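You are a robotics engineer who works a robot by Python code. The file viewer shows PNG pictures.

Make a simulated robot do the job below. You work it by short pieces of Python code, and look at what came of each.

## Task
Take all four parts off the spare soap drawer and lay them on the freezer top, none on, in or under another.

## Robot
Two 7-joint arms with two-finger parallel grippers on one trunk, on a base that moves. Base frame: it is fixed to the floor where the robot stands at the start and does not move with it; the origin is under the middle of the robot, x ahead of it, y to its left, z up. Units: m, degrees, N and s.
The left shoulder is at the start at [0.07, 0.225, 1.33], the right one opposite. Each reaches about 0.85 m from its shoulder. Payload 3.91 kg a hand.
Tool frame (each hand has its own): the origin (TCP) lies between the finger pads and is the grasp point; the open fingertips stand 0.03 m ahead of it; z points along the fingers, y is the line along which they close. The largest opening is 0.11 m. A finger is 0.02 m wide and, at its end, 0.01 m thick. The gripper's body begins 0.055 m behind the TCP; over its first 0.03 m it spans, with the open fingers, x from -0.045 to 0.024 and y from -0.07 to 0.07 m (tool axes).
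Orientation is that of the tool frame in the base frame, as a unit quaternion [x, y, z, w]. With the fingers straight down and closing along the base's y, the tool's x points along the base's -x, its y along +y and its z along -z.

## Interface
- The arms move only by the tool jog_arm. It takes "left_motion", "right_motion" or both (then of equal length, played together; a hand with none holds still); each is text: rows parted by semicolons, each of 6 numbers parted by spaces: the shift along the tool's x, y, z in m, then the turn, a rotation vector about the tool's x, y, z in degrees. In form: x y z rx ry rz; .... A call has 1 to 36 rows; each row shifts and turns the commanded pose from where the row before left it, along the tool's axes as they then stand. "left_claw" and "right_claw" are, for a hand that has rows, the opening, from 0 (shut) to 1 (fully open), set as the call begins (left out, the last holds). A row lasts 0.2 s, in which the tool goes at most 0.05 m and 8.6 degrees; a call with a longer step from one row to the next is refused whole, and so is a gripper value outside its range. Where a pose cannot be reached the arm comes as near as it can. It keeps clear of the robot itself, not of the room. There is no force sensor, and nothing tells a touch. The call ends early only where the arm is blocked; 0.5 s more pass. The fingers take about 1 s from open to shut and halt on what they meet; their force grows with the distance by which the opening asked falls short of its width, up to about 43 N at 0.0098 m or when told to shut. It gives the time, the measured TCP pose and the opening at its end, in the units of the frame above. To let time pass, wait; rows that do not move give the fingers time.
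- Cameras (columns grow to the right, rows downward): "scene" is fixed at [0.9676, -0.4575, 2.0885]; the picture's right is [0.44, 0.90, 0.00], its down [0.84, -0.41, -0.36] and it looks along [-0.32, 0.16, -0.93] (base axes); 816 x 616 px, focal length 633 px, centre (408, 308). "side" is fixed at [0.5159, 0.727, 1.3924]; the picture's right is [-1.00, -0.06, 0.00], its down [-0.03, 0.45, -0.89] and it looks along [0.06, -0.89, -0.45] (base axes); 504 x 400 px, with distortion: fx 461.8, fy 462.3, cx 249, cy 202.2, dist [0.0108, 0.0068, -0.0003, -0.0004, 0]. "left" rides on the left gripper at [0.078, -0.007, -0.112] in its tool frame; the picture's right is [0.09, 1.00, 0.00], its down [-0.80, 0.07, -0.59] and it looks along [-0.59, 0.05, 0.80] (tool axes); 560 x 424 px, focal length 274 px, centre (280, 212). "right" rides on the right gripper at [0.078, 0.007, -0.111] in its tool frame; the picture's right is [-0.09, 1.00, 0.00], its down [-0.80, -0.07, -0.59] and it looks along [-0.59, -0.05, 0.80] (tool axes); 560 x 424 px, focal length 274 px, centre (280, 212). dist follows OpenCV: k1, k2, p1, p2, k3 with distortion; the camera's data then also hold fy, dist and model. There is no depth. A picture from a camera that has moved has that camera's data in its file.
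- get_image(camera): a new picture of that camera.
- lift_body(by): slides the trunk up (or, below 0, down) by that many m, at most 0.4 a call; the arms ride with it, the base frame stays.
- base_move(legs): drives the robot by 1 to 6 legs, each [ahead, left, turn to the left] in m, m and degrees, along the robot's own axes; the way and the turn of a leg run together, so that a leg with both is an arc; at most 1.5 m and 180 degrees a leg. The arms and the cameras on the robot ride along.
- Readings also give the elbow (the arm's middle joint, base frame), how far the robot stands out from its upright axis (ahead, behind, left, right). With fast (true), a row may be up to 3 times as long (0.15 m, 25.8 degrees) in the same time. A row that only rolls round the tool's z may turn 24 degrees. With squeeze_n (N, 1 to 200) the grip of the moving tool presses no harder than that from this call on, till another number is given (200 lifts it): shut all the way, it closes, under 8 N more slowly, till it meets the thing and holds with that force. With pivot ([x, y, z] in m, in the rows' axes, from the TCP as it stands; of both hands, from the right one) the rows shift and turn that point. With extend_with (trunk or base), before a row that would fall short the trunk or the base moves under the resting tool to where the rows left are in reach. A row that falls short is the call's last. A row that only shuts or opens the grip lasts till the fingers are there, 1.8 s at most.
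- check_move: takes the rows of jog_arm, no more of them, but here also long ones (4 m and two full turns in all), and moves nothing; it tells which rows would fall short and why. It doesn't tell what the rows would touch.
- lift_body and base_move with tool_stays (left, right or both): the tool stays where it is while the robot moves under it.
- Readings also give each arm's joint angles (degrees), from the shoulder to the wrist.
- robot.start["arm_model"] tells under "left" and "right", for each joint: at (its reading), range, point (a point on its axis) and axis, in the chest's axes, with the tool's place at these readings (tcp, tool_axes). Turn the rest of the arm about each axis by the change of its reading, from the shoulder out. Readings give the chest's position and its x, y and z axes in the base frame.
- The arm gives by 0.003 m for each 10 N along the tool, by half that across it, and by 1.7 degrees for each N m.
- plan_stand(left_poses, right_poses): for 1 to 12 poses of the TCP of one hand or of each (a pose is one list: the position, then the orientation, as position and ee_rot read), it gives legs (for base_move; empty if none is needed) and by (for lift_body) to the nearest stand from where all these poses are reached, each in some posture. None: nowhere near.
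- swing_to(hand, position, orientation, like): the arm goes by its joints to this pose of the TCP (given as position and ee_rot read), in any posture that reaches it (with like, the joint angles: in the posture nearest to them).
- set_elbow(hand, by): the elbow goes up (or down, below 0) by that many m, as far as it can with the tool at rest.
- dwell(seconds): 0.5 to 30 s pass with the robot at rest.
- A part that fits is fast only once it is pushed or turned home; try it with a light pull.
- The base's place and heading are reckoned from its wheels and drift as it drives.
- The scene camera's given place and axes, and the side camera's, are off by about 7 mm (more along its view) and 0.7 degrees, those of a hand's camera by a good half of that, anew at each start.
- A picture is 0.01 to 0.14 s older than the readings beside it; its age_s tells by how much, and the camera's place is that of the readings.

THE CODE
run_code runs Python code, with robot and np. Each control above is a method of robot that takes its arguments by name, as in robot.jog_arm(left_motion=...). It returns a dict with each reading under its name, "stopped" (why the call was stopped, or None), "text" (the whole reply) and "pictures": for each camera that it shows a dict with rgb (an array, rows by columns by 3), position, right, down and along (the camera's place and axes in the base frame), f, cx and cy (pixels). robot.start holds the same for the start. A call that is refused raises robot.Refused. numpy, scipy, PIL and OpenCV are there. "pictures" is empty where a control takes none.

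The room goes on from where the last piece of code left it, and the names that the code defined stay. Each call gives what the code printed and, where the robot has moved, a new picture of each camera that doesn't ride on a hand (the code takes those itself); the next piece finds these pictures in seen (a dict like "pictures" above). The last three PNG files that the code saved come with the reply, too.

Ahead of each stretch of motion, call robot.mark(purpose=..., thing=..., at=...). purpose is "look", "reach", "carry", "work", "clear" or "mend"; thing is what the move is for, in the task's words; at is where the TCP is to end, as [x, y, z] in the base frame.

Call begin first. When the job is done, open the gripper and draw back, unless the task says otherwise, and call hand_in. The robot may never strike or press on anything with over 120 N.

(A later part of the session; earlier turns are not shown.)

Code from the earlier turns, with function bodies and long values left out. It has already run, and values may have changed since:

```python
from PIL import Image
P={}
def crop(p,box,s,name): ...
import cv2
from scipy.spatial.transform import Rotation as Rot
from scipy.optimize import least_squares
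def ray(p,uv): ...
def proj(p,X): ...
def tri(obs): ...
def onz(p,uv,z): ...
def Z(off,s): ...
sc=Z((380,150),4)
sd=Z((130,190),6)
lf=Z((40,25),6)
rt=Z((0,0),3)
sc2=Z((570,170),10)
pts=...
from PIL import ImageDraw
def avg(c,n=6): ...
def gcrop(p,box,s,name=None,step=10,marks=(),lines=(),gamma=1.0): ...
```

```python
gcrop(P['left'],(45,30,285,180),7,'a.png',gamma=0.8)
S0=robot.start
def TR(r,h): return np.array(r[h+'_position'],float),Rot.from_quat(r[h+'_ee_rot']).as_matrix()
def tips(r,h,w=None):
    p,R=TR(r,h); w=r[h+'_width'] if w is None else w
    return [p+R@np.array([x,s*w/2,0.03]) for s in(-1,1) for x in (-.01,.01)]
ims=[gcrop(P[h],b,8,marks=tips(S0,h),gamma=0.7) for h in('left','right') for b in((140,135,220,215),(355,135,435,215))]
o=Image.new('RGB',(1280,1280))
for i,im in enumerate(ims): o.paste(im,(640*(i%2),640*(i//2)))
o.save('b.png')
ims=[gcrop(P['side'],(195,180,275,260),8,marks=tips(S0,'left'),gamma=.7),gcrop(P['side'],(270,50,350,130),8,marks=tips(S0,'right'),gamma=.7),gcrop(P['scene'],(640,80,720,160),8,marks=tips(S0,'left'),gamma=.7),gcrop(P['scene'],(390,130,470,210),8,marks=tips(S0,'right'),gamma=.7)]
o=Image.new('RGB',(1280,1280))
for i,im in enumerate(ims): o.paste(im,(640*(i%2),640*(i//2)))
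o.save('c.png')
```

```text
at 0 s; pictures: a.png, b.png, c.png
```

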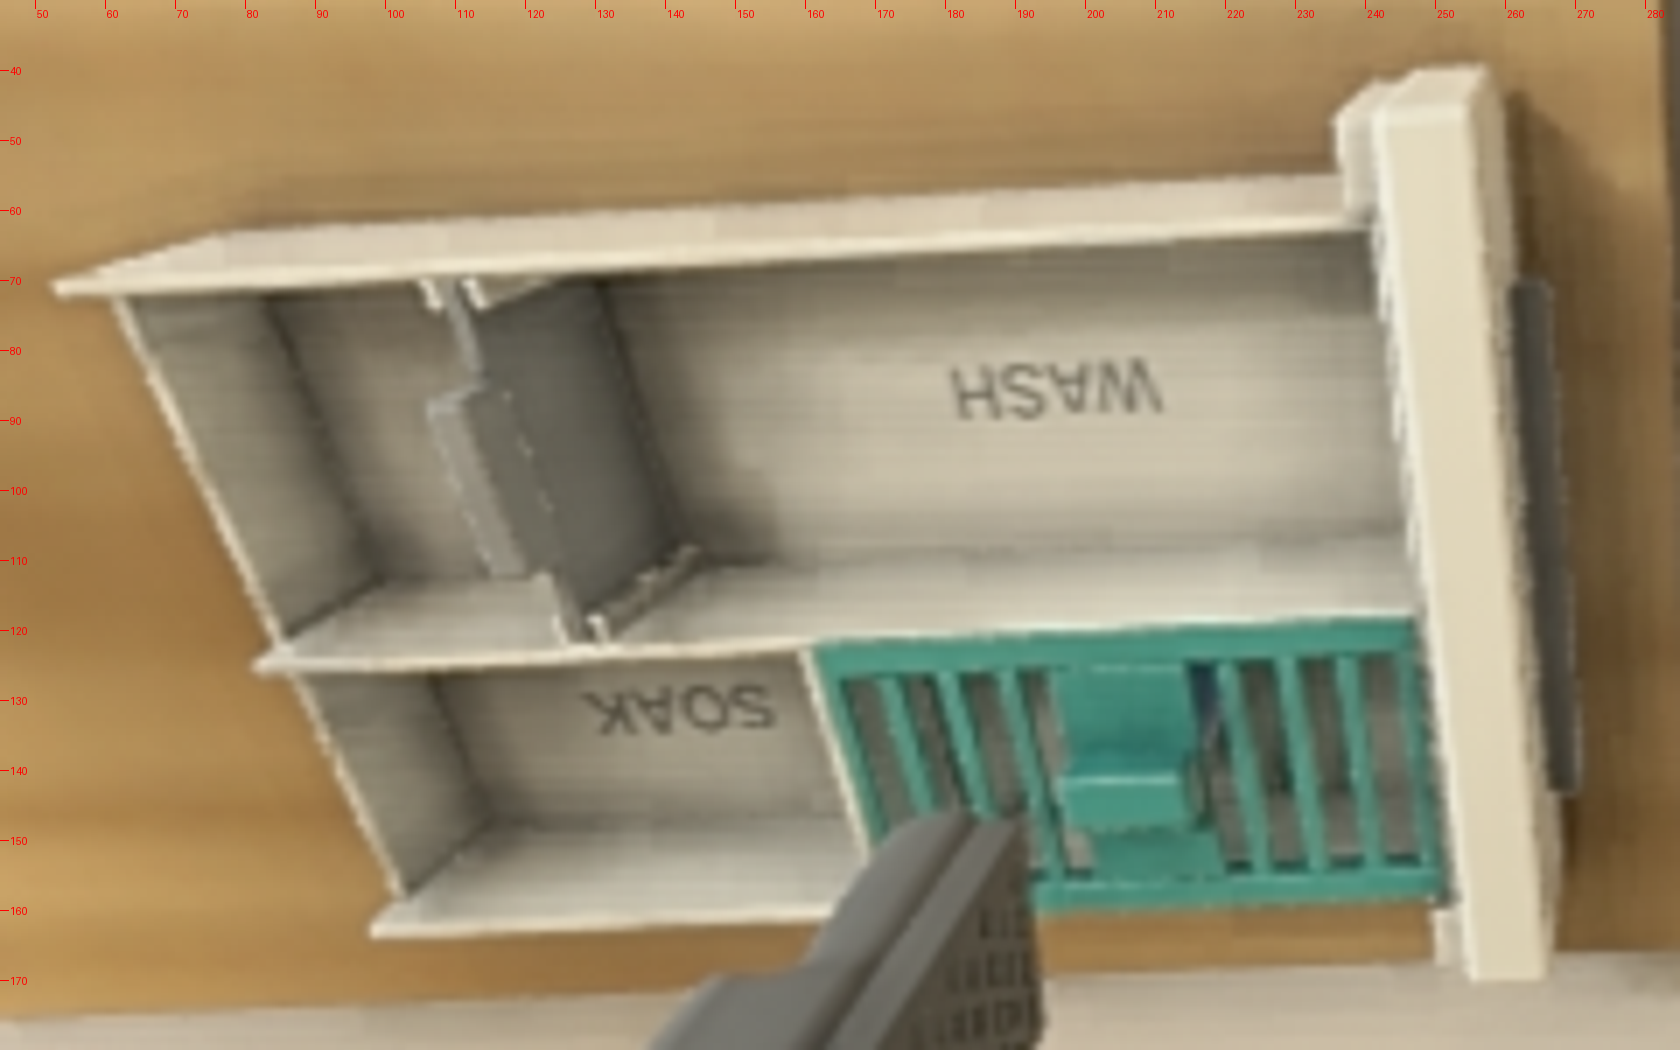

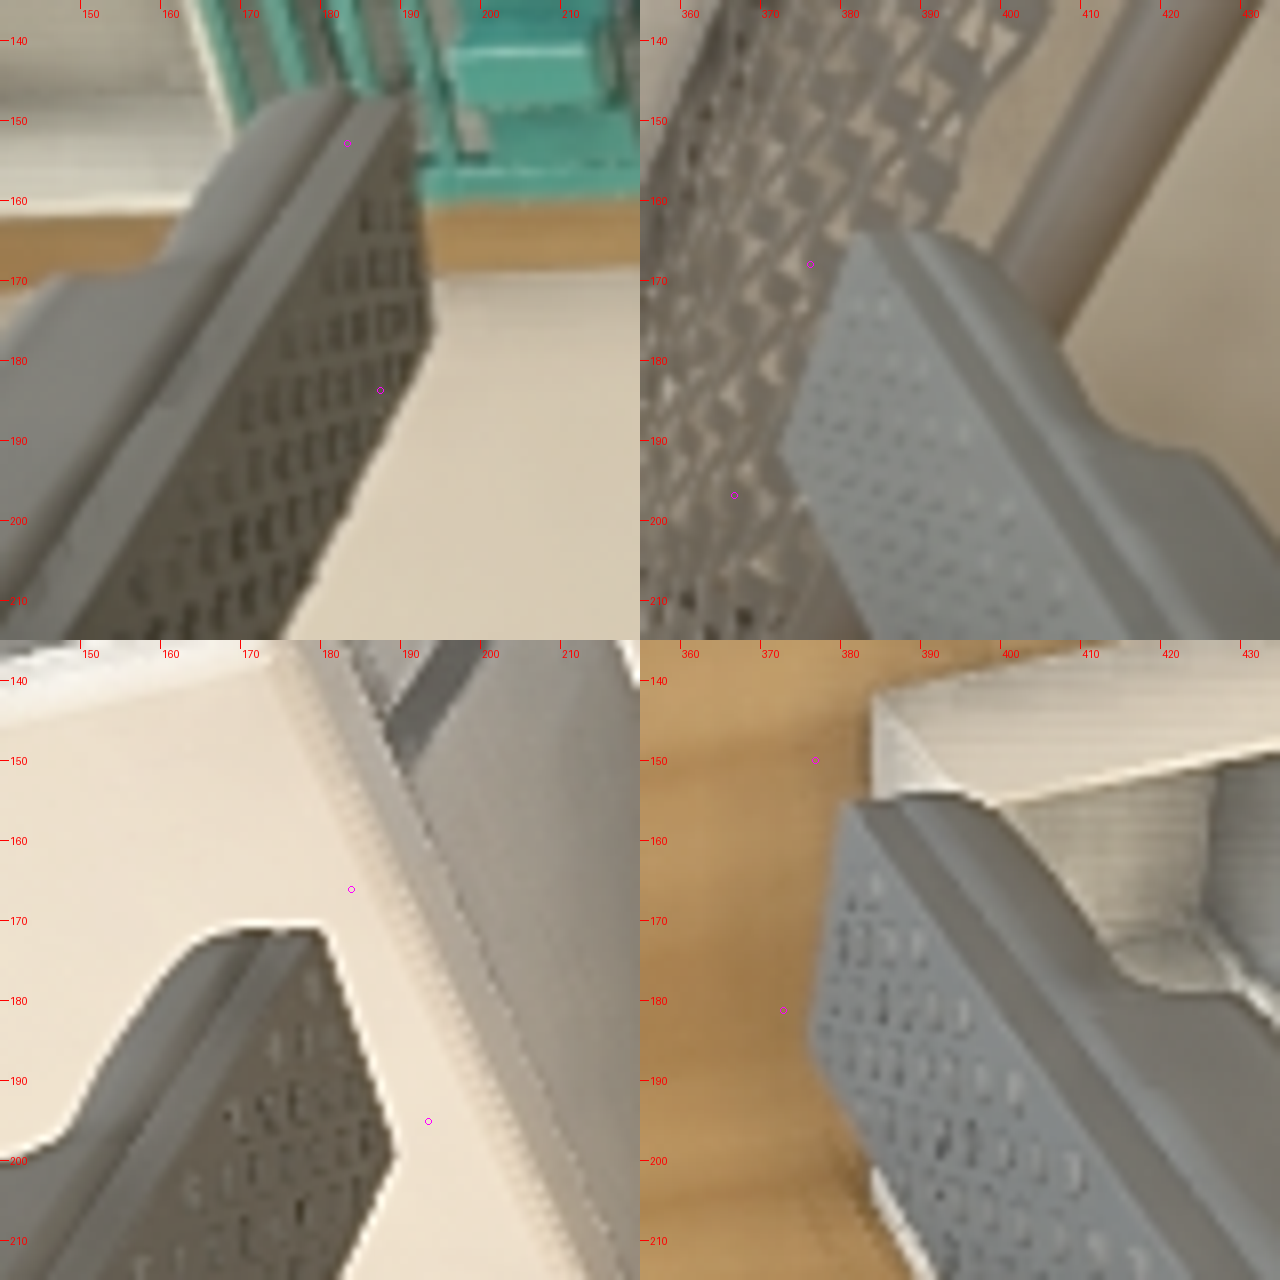

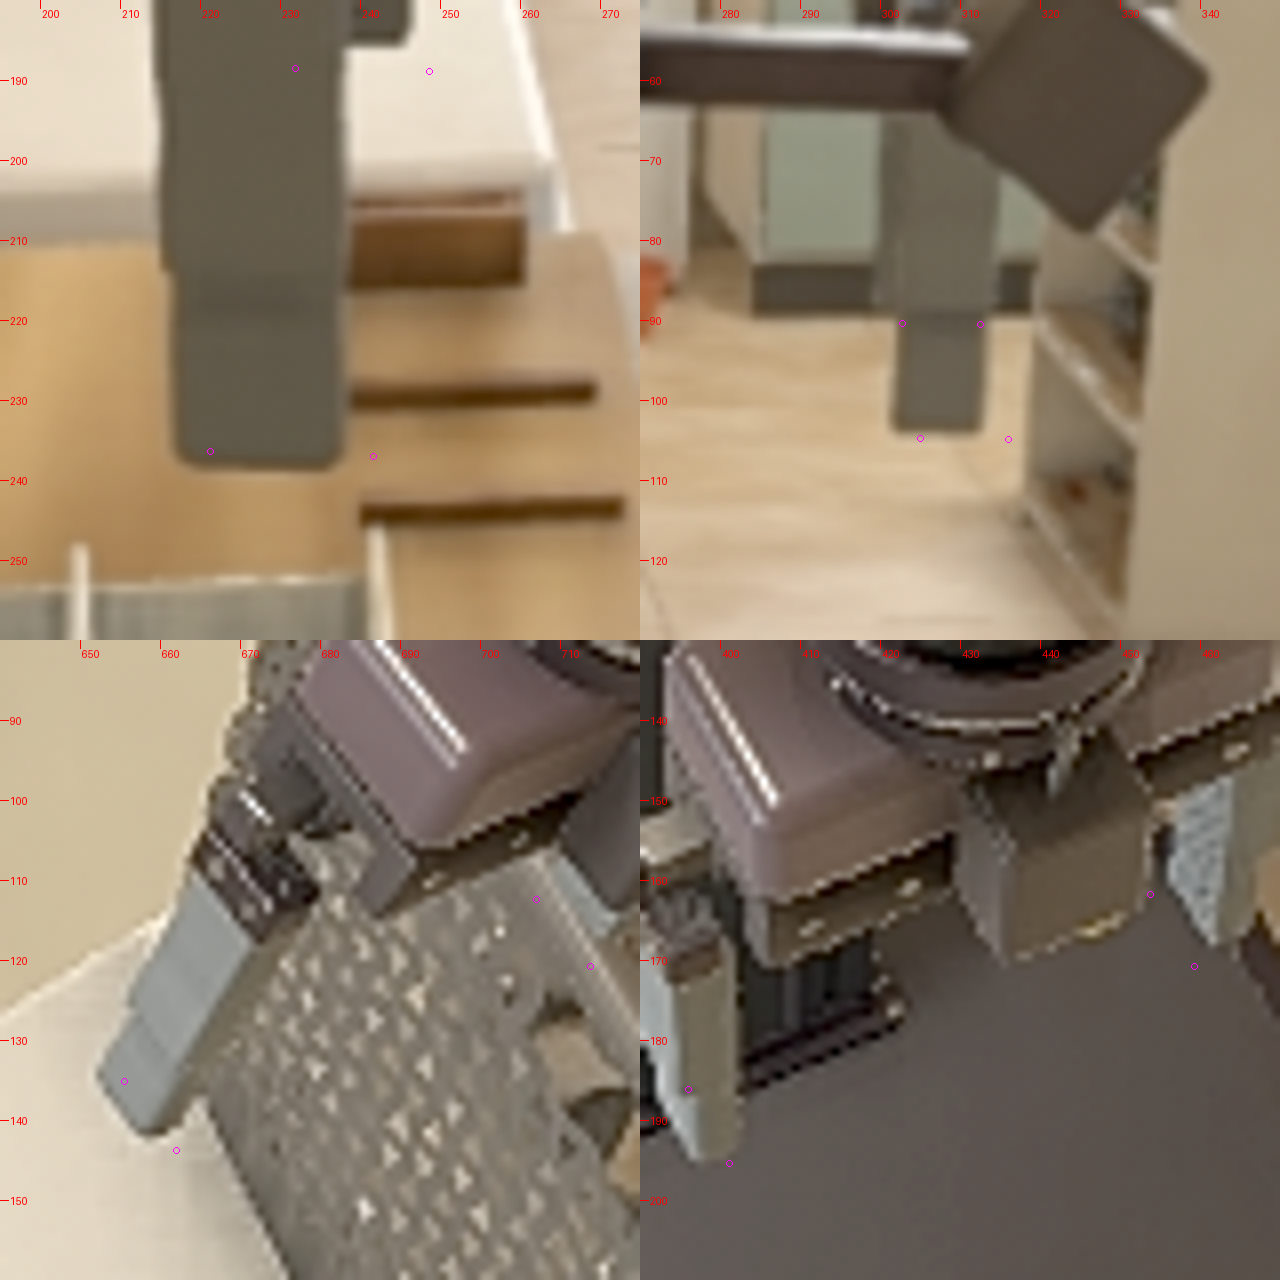

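```python
def Rz(a): return Rot.from_euler('z',a,degrees=True).as_matrix()
def corr(p,d):
    q=dict(p); M=np.array([p['right'],p['down'],p['along']]).T
    U,_,Vt=np.linalg.svd(M); M=U@Vt
    q['position']=np.array(p['position'])+M@d[:3]
    M=M@Rot.from_rotvec(d[3:6]).as_matrix(); q['right'],q['down'],q['along']=M.T
    return q
par0=dict(ox=.567,oy=.003,oz=.872,psi=8.5,H=.056,um=.068,W=.127,g0=.07,g1=.126,gv0=.11,gv1=.225,Hg=.058,k0=.092,k1=.104,kv0=.155,kv1=.18,Hk=.07,t0=.018,t1=.05,tv0=.05,tv1=.056,Ht=.07,p0=-.015,p1=.143,pv0=.24,pv1=.255,Hp=.072,
 fx=.01,fz=.03,b1u=-.08,b1v=-.25,b2u=.17,b2v=.27,fu=-.08,fv=-.35,fzz=-.02,fu2=.5,fv2=-.9)
def mp(q):
    return {'rn_t':(.001,0,q['H']),'rm_t':(q['um'],0,q['H']),'rf_t':(q['W']-.001,0,q['H']),'rn_b':(0,0,0),'rf_b':(q['W'],0,0),
    'g_rn':(q['g0'],q['gv0'],q['Hg']),'g_rf':(q['g1'],q['gv0'],q['Hg']),'g_fn':(q['g0'],q['gv1'],q['Hg']),'g_ff':(q['g1'],q['gv1'],q['Hg']),
    'k_rn':(q['k0'],q['kv0'],q['Hk']),'k_rf':(q['k1'],q['kv0'],q['Hk']),'k_fn':(q['k0'],q['kv1'],q['Hk']),'k_ff':(q['k1'],q['kv1'],q['Hk']),
    't_rn':(q['t0'],q['tv0'],q['Ht']),'t_rf':(q['t1'],q['tv0'],q['Ht']),'t_fn':(q['t0'],q['tv1'],q['Ht']),'t_ff':(q['t1'],q['tv1'],q['Ht']),
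    'p_rn':(q['p0'],q['pv0'],q['Hp']),'p_rf':(q['p1'],q['pv0'],q['Hp']),'p_fn':(q['p0'],q['pv1'],q['Hp']),'p_ff':(q['p1'],q['pv1'],q['Hp'])}
def DW(q,x): return np.array([q['ox'],q['oy'],q['oz']])+Rz(q['psi'])@np.array(x,float)
s_=Z((510,175),8); d_=Z((140,235),10); r_=Z((370,85),8); l_=Z((45,30),7)
OB=[]
def add(cam,p,f,D):
    for k,uv in D.items(): OB.append((cam,p,k,np.array(f(*uv))))
add('scene',P['scene'],s_,dict(rn_t=(108,622),rm_t=(280,833),rf_t=(418,1016),rn_b=(75,708),rf_b=(382,1091),g_rn=(640,594),g_rf=(790,769),g_fn=(1002,360),g_ff=(1155,528),k_rn=(866,543),k_rf=(895,578),k_fn=(940,496),k_ff=(968,530),t_rn=(368,522),t_fn=(385,512),t_rf=(453,615),t_ff=(470,603),p_rn=(812,88),p_fn=(852,62),p_rf=(1232,548),p_ff=(1273,522)))
add('side',P['side'],d_,dict(rn_t=(1020,105),rm_t=(650,130),rf_t=(334,132),g_rn=(643,500),g_rf=(277,515),k_rn=(484,620),k_rf=(408,622),k_fn=(482,727),k_ff=(403,730),t_rn=(937,251),t_rf=(755,255),t_fn=(938,274),t_ff=(753,279),p_rn=(1252,960),p_fn=(1268,1040),p_rf=(80,1022)))
add('right',P['right'],r_,dict(rn_b=(112,457),g_rn=(787,767),g_rf=(745,1000),g_fn=(1468,640),k_rn=(1066,855),k_rf=(1058,897),k_fn=(1205,836),t_rn=(598,620),t_fn=(637,616),t_rf=(582,765),t_ff=(617,760),p_rf=(1398,985)))
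add('left',P['left'],l_,dict(rn_t=(52,289),rm_t=(253,665),rf_t=(371,931),rn_b=(222,234),g_rn=(812,646),k_rn=(1060,780),k_fn=(1178,776),k_rf=(1068,830),k_ff=(1184,826),t_rn=(427,408),t_fn=(462,406),t_rf=(492,578),p_rn=(1377,115),p_fn=(1472,111),p_rf=(1470,980),p_ff=(1546,978)))
# free points
FREE={'b_nr':dict(scene=sc(78,580),side=sd(840,115),right=rt(678,373)),'b_fr':dict(scene=sc(368,985),side=sd(196,132),right=rt(797,724)),'b_fl':dict(scene=sc(1188,430),left=lf(1482,842)),
'z_nl':dict(scene=(360.5,326.5),side=(262.5,200),right=rt(530,398)),'z_fl':dict(scene=(526.5,568),side=(42.5,207)),
'w_fr':dict(scene=(555,537.5),side=(37.5,219.5))}
FIN=[('left','left',(1,-1),(190.3,146.9)),('left','left',(-1,-1),(194.5,176.9)),('left','left',(1,1),(381.6,164)),('left','left',(-1,1),(372.3,191.9)),
('right','right',(1,-1),(180.1,171)),('right','right',(-1,-1),(189.5,199.75)),('right','right',(1,1),(380.1,155)),('right','right',(-1,1),(375.75,185)),
('side','left',(0,1.12),(227.25,238.5)),('side','left',(1,-1),(246.2,185.7)),('side','right',(0,1.12),(307.25,104.25)),('scene','right',(1,1),(456,160)),('scene','right',(-1,1),(461.6,168.4))]
cams=['scene','side','left','right']; keys=[k for k in par0 if k not in('b1u','b1v','b2u','b2v','fu','fv','fzz','fu2','fv2')]
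F0={k:tri([(P[c],uv) for c,uv in o.items()])[0] for k,o in FREE.items()}
def unpack(x):
    q=dict(zip(keys,x[:len(keys)])); i=len(keys); D={c:x[i+6*j:i+6*j+6] for j,c in enumerate(cams)}; i+=24
    F={k:x[i+3*j:i+3*j+3] for j,k in enumerate(FREE)}; return q,D,F
def res(x):
    q,D,F=unpack(x); M=mp(q); r=[]; C={c:corr(P[c],D[c]) for c in cams}
    for cam,p,k,uv in OB: r+=list((proj(corr(p,D[cam]),DW(q,M[k]))-uv)/.5)
    for k,o in FREE.items():
        for c,uv in o.items(): r+=list((proj(C[c],F[k])-uv)/(.6 if k[0]=='b' else 1.))
        if k[0]=='b': r.append((F[k][2]-q['oz'])/.001)
    r.append((F['z_nl'][2]-F['z_fl'][2])/.002)
    for c,h,(sx,sy),uv in FIN:
        p,R=TR(S0,h); r+=list((proj(C[c],p+R@[sx*q['fx'],sy*S0[h+'_width']/2,q['fz']])-uv)/.7)
    r+=[(q['fx']-.01)/.0005,(q['fz']-.03)/.001]
    for c in cams:
        s=1 if c in('scene','side') else .55
        r+=list(D[c][:3]/(np.array([.005,.005,.008])*s))+list(D[c][3:]/(np.radians(.5)*s))
    return np.array(r)
x0=np.r_[[par0[k] for k in keys],np.zeros(24),np.concatenate(list(F0.values()))]
sol=least_squares(res,x0,loss='soft_l1',x_scale='jac'); Q,DC,FP=unpack(sol.x)
sig=np.sqrt(np.diag(np.linalg.inv(sol.jac.T@sol.jac)))
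print(np.sqrt(np.mean(sol.fun**2)))
print({k:(round(v,4),round(s,4)) for (k,v),s in zip(Q.items(),sig)})
for c in cams: print(c,(DC[c][:3]*1000).round(1),np.degrees(DC[c][3:]).round(2))
print({k:v.round(4) for k,v in FP.items()})
C0={c:corr(P[c],DC[c]) for c in cams}
zf=FP['z_nl'][2]
print([onz(C0['scene'],uv,zf).round(3) for uv in[(360.5,326.5),(97,491),(526.5,568)]])
print('washer',[onz(C0['scene'],uv,FP['w_fr'][2]).round(3) for uv in[(383,295),(597,161),(785,365)]])
```

```text
0.8047774717061549
{'ox': (np.float64(0.568), np.float64(0.001)), 'oy': (np.float64(-0.0046), np.float64(0.0011)), 'oz': (np.float64(0.8704), np.float64(0.0024)), 'psi': (np.float64(7.8708), np.float64(0.2195)), 'H': (np.float64(0.0537), np.float64(0.0015)), 'um': (np.float64(0.07), np.float64(0.0008)), 'W': (np.float64(0.1292), np.float64(0.0007)), 'g0': (np.float64(0.0705), np.float64(0.0007)), 'g1': (np.float64(0.1294), np.float64(0.0009)), 'gv0': (np.float64(0.1164), np.float64(0.0007)), 'gv1': (np.float64(0.2381), np.float64(0.001)), 'Hg': (np.float64(0.0551), np.float64(0.0014)), 'k0': (np.float64(0.0943), np.float64(0.0008)), 'k1': (np.float64(0.1052), np.float64(0.0008)), 'kv0': (np.float64(0.1643), np.float64(0.0007)), 'kv1': (np.float64(0.1885), np.float64(0.0007)), 'Hk': (np.float64(0.0699), np.float64(0.0015)), 't0': (np.float64(0.0207), np.float64(0.0006)), 't1': (np.float64(0.0513), np.float64(0.0006)), 'tv0': (np.float64(0.067), np.float64(0.0006)), 'tv1': (np.float64(0.0735), np.float64(0.0006)), 'Ht': (np.float64(0.0683), np.float64(0.0014)), 'p0': (np.float64(-0.0152), np.float64(0.0009)), 'p1': (np.float64(0.1458), np.float64(0.0011)), 'pv0': (np.float64(0.242), np.float64(0.0008)), 'pv1': (np.float64(0.2575), np.float64(0.0009)), 'Hp': (np.float64(0.066), np.float64(0.0016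)), 'fx': (np.float64(0.0097), np.float64(0.0002)), 'fz': (np.float64(0.0299), np.float64(0.001))}
scene [-3.3 -2.8  2.1] [-0.35  0.03  0.1 ]
side [-2.   1.3  0.8] [-0.18  0.58 -0.17]
left [-2.4  3.2 -1.7] [-0.13 -0.37 -0.3 ]
right [-1.6 -2.8  5.1] [ 0.16  0.65 -0.15]
{'b_nr': array([ 0.519 , -0.2604,  0.8692]), 'b_fr': array([ 0.7737, -0.2262,  0.8698]), 'b_fl': array([0.7004, 0.3052, 0.8697]), 'z_nl': array([ 0.5372, -0.358 ,  0.8399]), 'z_fl': array([ 1.0945, -0.2824,  0.8404]), 'w_fr': array([ 1.0719, -0.2099,  0.8465])}
[array([ 0.537, -0.36 ,  0.84 ]), array([ 0.617, -0.947,  0.84 ]), array([ 1.094, -0.282,  0.84 ])]
washer [array([ 0.497, -0.289,  0.846]), array([0.414, 0.293, 0.846]), array([0.994, 0.377, 0.846])]
at 0 s; pictures: none, as the robot has not moved
```

```python
AM=robot.start['arm_model']
def fk(h,q,full=False):
    m=AM[h]; R=np.eye(3); t=np.zeros(3); ax=[];pt=[]
    for i in range(7):
        a=np.array(m['axis'][i]);a=a/np.linalg.norm(a); p=np.array(m['point'][i])
        ax.append(R@a); pt.append(R@p+t)
        Ri=Rot.from_rotvec(a*np.radians(q[i]-m['at'][i])).as_matrix()
        t=R@(p-Ri@p)+t; R=R@Ri
    T=np.array(m['tool_axes']).T; U,_,V=np.linalg.svd(T); T=U@V
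    out=(R@np.array(m['tcp'])+t,R@T)
    return out+(np.array(ax),np.array(pt)) if full else out
def ik(h,p,R,q0,it=60):
    q=np.array(q0,float); rg=np.array(AM[h]['range']); mid=rg.mean(1); half=(rg[:,1]-rg[:,0])/2
    for k in range(it):
        pp,RR,ax,pt=fk(h,q,True); e=np.r_[p-pp,.3*Rot.from_matrix(R@RR.T).as_rotvec()]
        J=np.vstack([np.cross(ax,pp-pt).T,.3*ax.T]); Ji=J.T@np.linalg.inv(J@J.T+1e-4*np.eye(6))
        g=-((q-mid)/half)**7*.25*(k<it-10)
        dq=Ji@e+(np.eye(7)-np.linalg.pinv(J)@J)@g; dq*=min(1,.3/max(1e-9,abs(dq).max()))
        q=np.clip(q+np.degrees(dq),rg[:,0],rg[:,1])
    pp,RR=fk(h,q); return q,np.linalg.norm(np.r_[p-pp,.3*Rot.from_matrix(R@RR.T).as_rotvec()]),np.minimum(q-rg[:,0],rg[:,1]-q).min()
RD=np.diag([-1.,1,-1])
def ori(yaw,tx=0,ty=0): return Rz(yaw)@RD@Rot.from_euler('y',ty,degrees=True).as_matrix()@Rot.from_euler('x',tx,degrees=True).as_matrix()
def quat(R): return list(Rot.from_matrix(R).as_quat().round(5))
psi=7.8
poses={'knob':(DW(Q,(.0998,.1764,.087)),ori(psi)),'cap':(DW(Q,(.0998,.1764,.05)),ori(psi)),'div':(DW(Q,(.036,.07,.086)),ori(psi)),'panel':(DW(Q,(.065,.25,.086)),ori(psi)),'panelup':(DW(Q,(.065,.25,.17)),ori(psi)),
'f1':(np.array([.72,-.43,.89]),ori(psi)),'f2':(np.array([.62,-.58,.89]),ori(psi))}
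print(robot.plan_stand(right_poses=[list(p.round(4))+quat(R) for p,R in poses.values()])['text'])
m=AM['right']; print([np.linalg.norm(np.array(m['point'][i+1])-m['point'][i]).round(3) for i in range(6)])
for z in(0.03,.1,.2): print(z,[onz(C0['scene'],uv,z).round(3) for uv in[(385,289),(350,268),(326,220),(482,200),(478,235)]])
print('basket',tri([(C0['scene'],(683,20)),(C0['side'],(420,378))]))
print([ (z,onz(C0['scene'],(706,112),z).round(3),onz(C0['left'],(420,125),z).round(3)) for z in (1.05,1.1,1.15)])
```

```text
legs: [[0.075, 0.0, 0.0], [0.0, 0.0, 30.0]]
by: -0.2
[np.float64(0.07), np.float64(0.09), np.float64(0.211), np.float64(0.286), np.float64(0.075), np.float64(0.055)]
0.03 [array([ 0.172, -0.161,  0.03 ]), array([ 0.045, -0.238,  0.03 ]), array([-0.169, -0.238,  0.03 ]), array([0.009, 0.315, 0.03 ]), array([0.13 , 0.233, 0.03 ])]
0.1 [array([ 0.199, -0.171,  0.1  ]), array([ 0.076, -0.246,  0.1  ]), array([-0.131, -0.245,  0.1  ]), array([0.041, 0.289, 0.1  ]), array([0.158, 0.209, 0.1  ])]
0.2 [array([ 0.238, -0.186,  0.2  ]), array([ 0.121, -0.256,  0.2  ]), array([-0.076, -0.256,  0.2  ]), array([0.088, 0.251, 0.2  ]), array([0.199, 0.176, 0.2  ])]
basket (array([0.3659341 , 0.44960457, 1.11230599]), [array([ 6.5, 15.3]), array([ 38.1, -15.2])])
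[(1.05, array([0.503, 0.425, 1.05 ]), array([0.556, 0.413, 1.05 ])), (1.1, array([0.525, 0.382, 1.1  ]), array([0.541, 0.386, 1.1  ])), (1.15, array([0.547, 0.339, 1.15 ]), array([0.527, 0.359, 1.15 ]))]
at 0 s; pictures: scene, side
```

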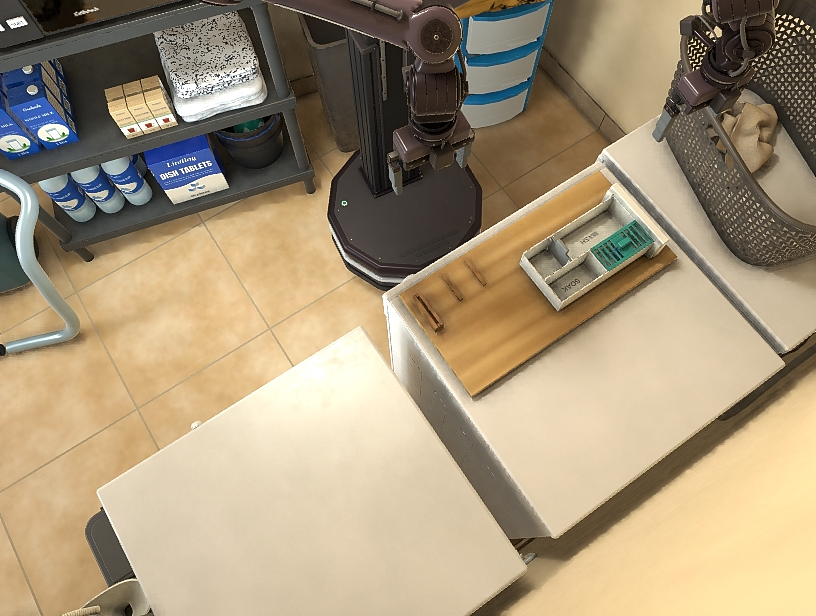

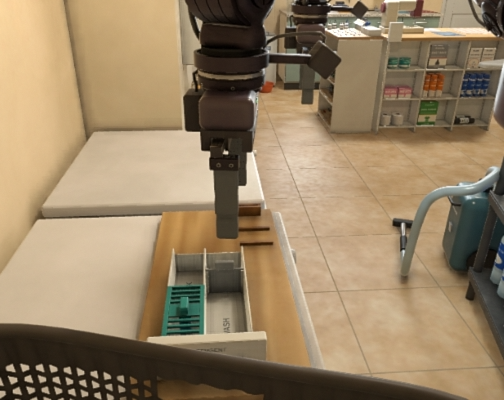

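```python
poses={'knob':(DW(Q,(.0998,.1764,.087)),ori(psi)),'knob90':(DW(Q,(.0998,.1764,.087)),ori(psi+90)),'cap':(DW(Q,(.0998,.1764,.05)),ori(psi)),
'div':(DW(Q,(.036,.05,.08)),ori(psi+90,0,-38)),'divup':(DW(Q,(.036,.05,.16)),ori(psi+90,0,-38)),'panel':(DW(Q,(.065,.25,.086)),ori(psi)),'panelup':(DW(Q,(.065,.25,.17)),ori(psi)),
'f1':(np.array([.70,-.43,.89]),ori(psi)),'f2':(np.array([.61,-.44,.89]),ori(psi)),'lay':(np.array([.66,-.56,.875]),ori(psi+110,0,45))}
print(poses['div'][1].round(2),poses['lay'][1].round(2))
qr=S0['right_joint angles']
for st in [(.075,0,30,-.2),(.11,0,20,-.15),(.11,.02,8,-.15),(.12,.04,8,-.15),(.12,0,15,-.1),(.11,.0,25,-.1),(.11,.0,25,0),(.12,.04,15,-.1)]:
    c=np.array([st[0],st[1],1.33+st[3]]); Rc=Rz(st[2]); out=[]
    for k,(p,R) in poses.items():
        q,e,mg=ik('right',Rc.T@(p-c),Rc.T@R,qr); out.append(f'{k}:{e*1000:.0f}/{mg:.0f}/e{q[3]:.0f}')
    print(st,' '.join(out))
st=(.11,0,20,-.15);c=np.array([st[0],st[1],1.33+st[3]]); Rc=Rz(st[2])
for k,(p,R) in poses.items():
    q,e,mg=ik('right',Rc.T@(p-c),Rc.T@R,qr); print(k,q.round(0),(c+Rc@fk('right',q,True)[3][3]).round(2))
```

```text
[[ 0.11 -0.99 -0.08]
 [-0.78 -0.14  0.61]
 [-0.62  0.   -0.79]] [[ 0.33 -0.88  0.33]
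 [-0.63 -0.47 -0.63]
 [ 0.71  0.   -0.71]]
(0.075, 0, 30, -0.2) knob:137/0/e70 knob90:138/0/e71 cap:139/0/e72 div:0/28/e116 divup:0/29/e115 panel:210/0/e71 panelup:221/0/e67 f1:0/23/e72 f2:202/0/e83 lay:0/27/e95
(0.11, 0, 20, -0.15) knob:234/0/e77 knob90:233/0/e77 cap:243/0/e78 div:0/13/e114 divup:0/17/e116 panel:291/0/e79 panelup:289/0/e75 f1:0/29/e77 f2:46/0/e89 lay:0/35/e96
(0.11, 0.02, 8, -0.15) knob:326/0/e78 knob90:325/0/e78 cap:335/0/e79 div:0/1/e105 divup:0/4/e106 panel:372/0/e82 panelup:368/0/e78 f1:0/8/e67 f2:0/26/e88 lay:0/16/e87
(0.12, 0.04, 8, -0.15) knob:297/0/e80 knob90:296/0/e81 cap:306/0/e82 div:0/4/e108 divup:0/8/e110 panel:344/0/e85 panelup:339/0/e81 f1:0/9/e67 f2:0/28/e87 lay:0/20/e86
(0.12, 0, 15, -0.1) knob:290/0/e80 knob90:291/0/e80 cap:304/0/e81 div:0/5/e109 divup:0/9/e113 panel:345/0/e83 panelup:325/0/e80 f1:0/12/e75 f2:0/25/e92 lay:0/26/e90
(0.11, 0.0, 25, -0.1) knob:194/0/e79 knob90:194/0/e80 cap:210/0/e80 div:0/15/e115 divup:0/22/e119 panel:260/0/e81 panelup:239/0/e77 f1:0/30/e75 f2:9/0/e88 lay:0/38/e92
(0.11, 0.0, 25, 0) knob:251/0/e80 knob90:252/0/e81 cap:281/0/e80 div:18/0/e106 divup:0/12/e114 panel:317/0/e82 panelup:267/0/e81 f1:13/0/e69 f2:0/13/e79 lay:57/0/e79
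(0.12, 0.04, 15, -0.1) knob:243/0/e82 knob90:242/0/e82 cap:258/0/e83 div:0/9/e112 divup:0/14/e115 panel:298/0/e85 panelup:279/0/e82 f1:0/11/e70 f2:0/6/e81 lay:0/39/e85
knob [-66. 147.  67.  77. -74.  23. 170.] [ 0.53 -0.25  1.28]
knob90 [-66. 147.  66.  77. -72.  24.  81.] [ 0.53 -0.25  1.28]
cap [-66. 147.  64.  78. -69.  22. 172.] [ 0.53 -0.25  1.28]
div [-49. 134.  31. 114. -16.  23.  84.] [ 0.48 -0.33  1.31]
divup [-40. 130.  37. 116. -26.  31.  87.] [ 0.46 -0.35  1.33]
panel [-66. 147.  74.  79. -76.  19. 172.] [ 0.52 -0.25  1.28]
panelup [-66. 147.  78.  75. -84.  24. 172.] [ 0.52 -0.25  1.28]
f1 [-37. 118.  -1.  77. -54.  30. 108.] [ 0.43 -0.41  1.28]
f2 [-60.  80.  61.  89. -84.  -5.  93.] [ 0.33 -0.48  1.16]
lay [-13. 112. -33.  96. -43. -27.   1.] [ 0.38 -0.44  1.28]
at 0 s; pictures: none, as the robot has not moved
```

```python
def rodr(a,t):
    K=np.array([[0,-a[2],a[1]],[a[2],0,-a[0]],[-a[1],a[0],0]]); return np.eye(3)+np.sin(t)*K+(1-np.cos(t))*K@K
MM={}
for h in AM:
    m=AM[h]; A=np.array(m['axis']);A/=np.linalg.norm(A,axis=1)[:,None]; U,_,V=np.linalg.svd(np.array(m['tool_axes']).T)
    MM[h]=(A,np.array(m['point']),np.array(m['at']),np.array(m['tcp']),U@V)
def fk(h,q,full=False):
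    A,Pn,at,tcp,T=MM[h]; R=np.eye(3); t=np.zeros(3); ax=[];pt=[]
    for i in range(7):
        ax.append(R@A[i]); pt.append(R@Pn[i]+t); Ri=rodr(A[i],np.radians(q[i]-at[i])); t=R@(Pn[i]-Ri@Pn[i])+t; R=R@Ri
    out=(R@tcp+t,R@T)
    return out+(np.array(ax),np.array(pt)) if full else out
rng=np.random.default_rng(0)
def ikm(h,p,R,n=14,seeds=()):
    rg=np.array(AM[h]['range']); S=[]
    for q0 in list(seeds)+[rng.uniform(rg[:,0]*.8,rg[:,1]*.8) for _ in range(n)]:
        q,e,mg=ik(h,p,R,q0,50)
        if e<.002 and not any(np.abs(q-s[0]).max()<15 for s in S): S.append((q,mg))
    return sorted(S,key=lambda s:-s[1])
import time; t=time.time()
for st in [(.075,0,30,-.2),(.11,0.03,20,-.15)]:
    c=np.array([st[0],st[1],1.33+st[3]]); Rc=Rz(st[2]); print(st)
    for k,(p,R) in poses.items():
        for q,mg in ikm('right',Rc.T@(p-c),Rc.T@R)[:4]: print('  ',k,q.round(0),round(mg),(c+Rc@fk('right',q,True)[3][3]).round(2))
print(time.time()-t)
for e in (2,30,60,90,120,144):
    q=np.array(qr);q[3]=e;pt=fk('right',q,True)[3];print(e,np.linalg.norm(pt[5]-pt[1]).round(3))
```

```text
(0.075, 0, 30, -0.2)
   knob90 [ 118.   12. -126.   68.  -73.   37.   75.] 11 [ 0.5  -0.07  1.26]
   cap [ 109.   15. -116.   66.  -79.   25.  161.] 5 [ 0.52 -0.08  1.22]
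   div [-27. 124.  15. 116. -22.  30.  83.] 23 [ 0.45 -0.33  1.27]
   div [ 89.  75. -82. 113. -62.  20.  67.] 22 [ 0.47 -0.36  1.13]
   div [ 69.  72. -59. 112. -69.  16.  65.] 15 [ 0.47 -0.35  1.1 ]
   div [137. -10. 142. 111.  74.  14. 123.] 5 [ 0.41 -0.02  1.34]
   divup [-26. 115.  34. 114. -44.  36.  81.] 30 [ 0.44 -0.36  1.25]
   divup [-17. 123.  19. 115. -30.  39.  87.] 24 [ 0.43 -0.34  1.29]
   divup [ 99.  72. -79. 111. -71.  26.  71.] 13 [ 0.48 -0.35  1.15]
   panel [ 113.    2. -117.   58.  -81.   33.  166.] 3 [ 0.48 -0.02  1.24]
   panel [ 128.   -5. -147.   72.  -41.   54. -167.] 0 [ 0.44 -0.01  1.3 ]
   panelup [ 124.   -4. -128.   53.  -82.   50.  161.] 2 [ 0.44 -0.01  1.29]
   f1 [-16. 120. -28.  74. -51.  40. 107.] 27 [ 0.42 -0.36  1.26]
   f1 [145.  41. 130.  80.   8.  48. 147.] 17 [ 0.46 -0.28  1.3 ]
   f1 [ 108.   32.  101.   66.   77.   22. -167.] 5 [ 0.53 -0.2   1.2 ]
   f2 [ 19. 123. -54.  94. -56.  29. 104.] 24 [ 0.34 -0.41  1.27]
   f2 [140.  30. 111.  97.  35.  36. 155.] 17 [ 0.47 -0.22  1.32]
   f2 [160.  37. 119.  99.   2.  40. 136.] 10 [ 0.42 -0.29  1.34]
   lay [-24.  39.  65.  94. -48. -76. -89.] 36 [ 0.27 -0.38  0.92]
   lay [ 58. 113. -82.  93. -55. -33. -17.] 29 [ 0.31 -0.45  1.19]
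   lay [128.  32. 121.  98.   1.  -7.  43.] 26 [ 0.5  -0.21  1.27]
   lay [ 42.  16.  72.  92.  62. -44. 114.] 22 [ 0.46 -0.15  0.93]
(0.11, 0.03, 20, -0.15)
   knob [ 127.   -4. -146.   79.  -36.   46. -171.] 1 [ 0.47 -0.05  1.35]
   knob90 [ 112.    5. -121.   71.  -70.   30.   77.] 14 [ 0.52 -0.07  1.29]
   cap [ 101.    8. -110.   67.  -78.   18.  162.] 6 [ 0.53 -0.08  1.23]
   cap [ 122.   -4. -146.   78.  -37.   42. -171.] 1 [ 0.48 -0.04  1.32]
   div [ 85.  66. -88. 113. -55.  16.  64.] 29 [ 0.47 -0.36  1.17]
   div [ 67.  64. -66. 112. -64.  12.  60.] 20 [ 0.47 -0.36  1.13]
   div [ 46.  55. -38. 109. -80.   4.  55.] 4 [ 0.46 -0.33  1.07]
   div [129. -18. 147. 110.  75.   7. 119.] 0 [ 0.44 -0.    1.35]
   divup [101.  66. -91. 114. -60.  24.  71.] 24 [ 0.47 -0.36  1.21]
   divup [-33. 128.  29. 118. -24.  33.  85.] 19 [ 0.44 -0.34  1.33]
   divup [ 86.  64. -73. 113. -68.  21.  68.] 16 [ 0.48 -0.36  1.18]
   divup [-61. 116.  67. 115. -51.  27.  74.] 5 [ 0.46 -0.36  1.24]
   panel [ 125.  -13. -141.   74.  -38.   48. -164.] 6 [ 0.45 -0.    1.33]
   panel [ 105.   -5. -109.   61.  -80.   24.  167.] 4 [ 0.5  -0.02  1.25]
   panelup [ 118.   -7. -116.   60.  -80.   39.  166.] 4 [ 0.48 -0.02  1.31]
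   f1 [131.  36. 140.  78.  14.  43. 151.] 7 [ 0.49 -0.27  1.32]
   f1 [  25.   26.   47.   79.   -5. -115.  -35.] 0 [ 0.41 -0.25  0.95]
   f1 [  23.   29.   41.   79.   11. -115.  -46.] 0 [ 0.41 -0.27  0.95]
   f2 [ -5. 119. -37.  94. -46.  27. 108.] 28 [ 0.36 -0.4   1.31]
   f2 [ 14. 108. -40.  90. -64.  18.  98.] 20 [ 0.34 -0.43  1.26]
   f2 [138.  32. 127.  96.  21.  33. 147.] 20 [ 0.47 -0.26  1.36]
   f2 [127.  26. 121.  95.  39.  29. 157.] 15 [ 0.5  -0.22  1.33]
   lay [ -18.   36.   47.   94.  -17.  -72. -114.] 43 [ 0.25 -0.36  0.95]
   lay [-27.  47.  47.  91. -41. -67. -82.] 39 [ 0.25 -0.4   1.  ]
   lay [ -5. 110. -40.  91. -41. -26.  -5.] 37 [ 0.37 -0.42  1.27]
   lay [  88.  103. -108.   90.  -51.  -41.  -28.] 33 [ 0.3  -0.46  1.18]
8.79326868057251
2 0.614
30 0.603
60 0.553
90 0.465
120 0.347
144 0.237
at 0 s; pictures: none, as the robot has not moved
```

```python
def rows_between(p0,R0,ways):
    rows=[]
    for p,R in ways:
        rows.append(np.r_[R0.T@(p-p0),np.degrees(Rot.from_matrix(R0.T@R).as_rotvec())]); p0,R0=p,R
    return rows
def fmt(rows): return '; '.join(' '.join(f'{v:.5f}' for v in r) for r in rows)
up=lambda pr,z:(np.r_[pr[0][:2],z],pr[1])
K=(DW(Q,(.0998,.1764,.087)),ori(psi+90)); CAP=(DW(Q,(.0998,.1764,.05)),ori(psi+180)); DV=poses['div']; PN=(DW(Q,(.065,.25,.086)),ori(psi+180))
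F1=(np.array([.72,-.45,.885]),ori(psi+90)); F2=(np.array([.76,-.40,.885]),ori(psi+130)); LAY=(np.array([.63,-.60,.875]),ori(psi+90,0,45)); F4=(np.array([.62,-.44,.92]),ori(psi+130))
seqs={'a':[up(K,1.03),K,up(K,1.03),up(F1,1.0),F1,up(F1,1.0),up(CAP,1.03),CAP,up(CAP,1.03),up(F2,1.0),F2],
'b':[up(DV,1.03),DV,up(DV,1.03),up(LAY,1.0),LAY,up(LAY,1.0),up(PN,1.04),PN,up(PN,1.04),up(F4,1.02),F4]}
p0,R0=TR(S0,'right')
for st in [(.10,0,40,0),(.10,0,40,-.1),(.10,0.05,35,-.1),(.10,0.05,45,-.1),(.11,0.08,25,-.1),(.10,0.0,50,-.1),(.10,0.0,40,-.2)]:
    Rc=Rz(st[2]); c=np.array([st[0],st[1],st[3]])
    for n,s in seqs.items():
        w=[(Rc.T@(p-c),Rc.T@R) for p,R in s]
        try: r=robot.check_move(right_motion=fmt(rows_between(p0,R0,w)))['text']
        except robot.Refused as e: r=str(e)
        print(st,n,r[:500])
```

```text
(0.1, 0, 40, 0) a right hand would fall short: row 1, 2, 3, 4, 6, 7, 8, 9 (row 1: joint 1, 2 at its end (1 is at the shoulder); short by 0.023 m and 7.0 degrees; another posture of the arm reaches the last pose; with extend_with the robot looks for a place from which the rows are in reach)
(0.1, 0, 40, 0) b right hand would fall short: row 4, 5, 6, 7, 8, 9, 10 (row 4: joint 1, 5 at its end (1 is at the shoulder); short by 0.442 m and 56.0 degrees; another posture of the arm reaches the last pose; with extend_with the robot looks for a place from which the rows are in reach)
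(0.1, 0, 40, -0.1) a right hand would fall short: row 2, 8 (row 2: joint 1, 2 at its end (1 is at the shoulder); short by 0.01 m and 0.0 degrees; another posture of the arm reaches the last pose; with extend_with the robot looks for a place from which the rows are in reach)
(0.1, 0, 40, -0.1) b right hand would fall short: row 4, 5, 6, 7, 8, 9 (row 4: joint 1, 5 at its end (1 is at the shoulder); short by 0.542 m and 69.0 degrees; another posture of the arm reaches the last pose; with extend_with the robot looks for a place from which the rows are in reach)
(0.1, 0.05, 35, -0.1) a right hand would fall short: row 8 (row 8: joint 1, 2 at its end (1 is at the shoulder); short by 0.025 m and 0.0 degrees; another posture of the arm reaches the last pose; with extend_with the robot looks for a place from which the rows are in reach)
(0.1, 0.05, 35, -0.1) b right hand would fall short: row 4, 5, 6, 7, 8, 9 (row 4: joint 1, 5 at its end (1 is at the shoulder); short by 0.55 m and 70.0 degrees; another posture of the arm reaches the last pose; with extend_with the robot looks for a place from which the rows are in reach)
(0.1, 0.05, 45, -0.1) a every row is in reach
(0.1, 0.05, 45, -0.1) b right hand would fall short: row 4, 5, 6, 7 (row 4: joint 1, 5 at its end (1 is at the shoulder); short by 0.596 m and 76.0 degrees; another posture of the arm reaches the last pose; with extend_with the robot looks for a place from which the rows are in reach)
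(0.11, 0.08, 25, -0.1) a right hand would fall short: row 1, 2, 3, 7, 8, 9 (row 1: joint 2, 5 at its end (1 is at the shoulder); short by 0.048 m and 32.0 degrees; another posture of the arm reaches the last pose; with extend_with the robot looks for a place from which the rows are in reach)
(0.11, 0.08, 25, -0.1) b right hand would fall short: row 4, 5, 6, 7, 8, 9, 10 (row 4: joint 5 at its end (1 is at the shoulder); short by 0.53 m and 67.0 degrees; another posture of the arm reaches the last pose; with extend_with the robot looks for a place from which the rows are in reach)
(0.1, 0.0, 50, -0.1) a every row is in reach
(0.1, 0.0, 50, -0.1) b right hand would fall short: row 4, 5, 6, 7 (row 4: joint 1, 5 at its end (1 is at the shoulder); short by 0.586 m and 75.0 degrees; another posture of the arm reaches the last pose; with extend_with the robot looks for a place from which the rows are in reach)
(0.1, 0.0, 40, -0.2) a right hand would fall short: row 1, 3, 7, 9 (row 1: joint 2, 5 at its end (1 is at the shoulder); short by 0.019 m and 11.0 degrees; another posture of the arm reaches the last pose; with extend_with the robot looks for a place from which the rows are in reach)
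(0.1, 0.0, 40, -0.2) b right hand would fall short: row 4, 5, 6, 7, 8, 9, 10 (row 4: joint 1, 5 at its end (1 is at the shoulder); short by 0.608 m and 78.0 degrees; another posture of the arm reaches the last pose; with extend_with the robot looks for a place from which the rows are in reach)
at 0 s; pictures: scene, side
```

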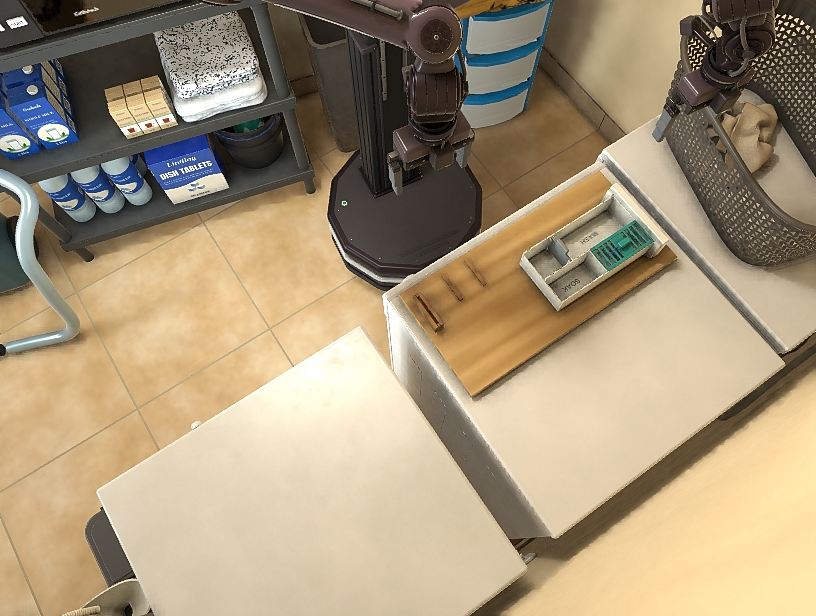

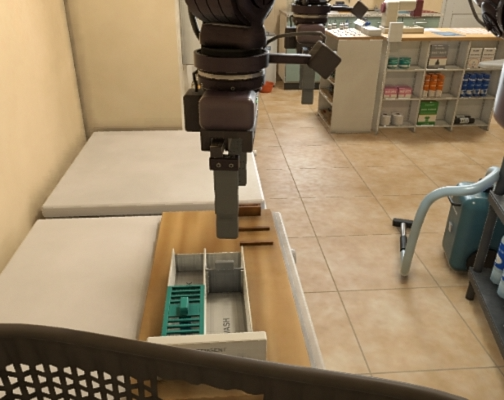

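```python
DV=(DW(Q,(.036,.056,.084)),ori(psi+90,0,-45))
MID=(np.array([.68,-.15,1.03]),ori(psi+100))
LAY=(np.array([.66,-.53,.875]),ori(psi+115,0,30))
seqs={'a':[up(K,1.03),K,up(K,1.03),up(F1,1.0),F1,up(F1,1.0),up(CAP,1.03),CAP,up(CAP,1.03),up(F2,1.0),F2],
'b':[up(DV,1.03),DV,up(DV,1.03),MID,up(LAY,.97),LAY,up(LAY,.97),up(PN,1.04),PN,up(PN,1.04),up(F4,1.02),F4],
'c':[up(F2,1.0),F2,up(F2,1.0),MID,up(DV,1.0),DV,up(DV,1.03),MID,up(LAY,.97),LAY]}
for st in [(.10,0.05,45,0),(.10,0.05,45,-.05),(.10,0.05,45,-.1),(.10,0.05,45,-.14),(.10,0.02,50,-.1),(.10,0.02,50,0),(.10,0.07,45,-.1),(.09,0.03,45,-.1)]:
    Rc=Rz(st[2]); c=np.array([st[0],st[1],st[3]])
    for n,s in seqs.items():
        w=[(Rc.T@(p-c),Rc.T@R) for p,R in s]
        try: r=robot.check_move(right_motion=fmt(rows_between(p0,R0,w)))['text']
        except robot.Refused as e: r=str(e)
        print(st,n,r[:170])
print('wall',[onz(C0['scene'],uv,0).round(2) for uv in[(541,70),(598,130),(470,128),(525,112)]])
for z in (1.11,): print([onz(C0['scene'],uv,z).round(2) for uv in[(683,20),(684,60),(706,112),(740,180),(790,228)]])
```

```text
(0.1, 0.05, 45, 0) a right hand would fall short: row 8 (row 8: joint 1, 2 at its end (1 is at the shoulder); short by 0.01 m and 0.0 degrees; another posture of the arm reaches the last pose
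(0.1, 0.05, 45, 0) b right hand would fall short: row 4, 5, 6, 7, 8, 9 (row 4: joint 1, 5 at its end (1 is at the shoulder); short by 0.077 m and 16.0 degrees; another posture of the arm reac
(0.1, 0.05, 45, 0) c every row is in reach
(0.1, 0.05, 45, -0.05) a every row is in reach
(0.1, 0.05, 45, -0.05) b right hand would fall short: row 4, 5, 6, 7, 8 (row 4: joint 1, 5 at its end (1 is at the shoulder); short by 0.123 m and 26.0 degrees; another posture of the arm reaches
(0.1, 0.05, 45, -0.05) c every row is in reach
(0.1, 0.05, 45, -0.1) a every row is in reach
(0.1, 0.05, 45, -0.1) b right hand would fall short: row 4, 5, 6, 7, 8 (row 4: joint 1, 5 at its end (1 is at the shoulder); short by 0.157 m and 33.0 degrees; another posture of the arm reaches
(0.1, 0.05, 45, -0.1) c every row is in reach
(0.1, 0.05, 45, -0.14) a every row is in reach
(0.1, 0.05, 45, -0.14) b right hand would fall short: row 4, 5, 6, 7, 8 (row 4: joint 1, 5 at its end (1 is at the shoulder); short by 0.177 m and 37.0 degrees; another posture of the arm reaches
(0.1, 0.05, 45, -0.14) c every row is in reach
(0.1, 0.02, 50, -0.1) a every row is in reach
(0.1, 0.02, 50, -0.1) b right hand would fall short: row 4, 5, 6, 7, 8 (row 4: joint 1, 5 at its end (1 is at the shoulder); short by 0.159 m and 33.0 degrees; another posture of the arm reaches
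(0.1, 0.02, 50, -0.1) c every row is in reach
(0.1, 0.02, 50, 0) a every row is in reach
(0.1, 0.02, 50, 0) b right hand would fall short: row 4, 5, 6, 7, 8, 9, 11 (row 4: joint 1, 5 at its end (1 is at the shoulder); short by 0.085 m and 17.0 degrees; another posture of the arm 
(0.1, 0.02, 50, 0) c every row is in reach
(0.1, 0.07, 45, -0.1) a every row is in reach
(0.1, 0.07, 45, -0.1) b right hand would fall short: row 4, 5, 6, 7, 8 (row 4: joint 1, 5 at its end (1 is at the shoulder); short by 0.168 m and 35.0 degrees; another posture of the arm reaches
(0.1, 0.07, 45, -0.1) c every row is in reach
(0.09, 0.03, 45, -0.1) a every row is in reach
(0.09, 0.03, 45, -0.1) b right hand would fall short: row 4, 5, 6, 7, 8 (row 4: joint 1, 5 at its end (1 is at the shoulder); short by 0.145 m and 30.0 degrees; another posture of the arm reaches
(0.09, 0.03, 45, -0.1) c every row is in reach
wall [array([-0.43,  0.83,  0.  ]), array([-0.08,  0.89,  0.  ]), array([-0.31,  0.44,  0.  ]), array([-0.28,  0.67,  0.  ])]
[array([0.33, 0.46, 1.11]), array([0.41, 0.41, 1.11]), array([0.53, 0.37, 1.11]), array([0.68, 0.34, 1.11]), array([0.79, 0.36, 1.11])]
at 0 s; pictures: scene, side
```

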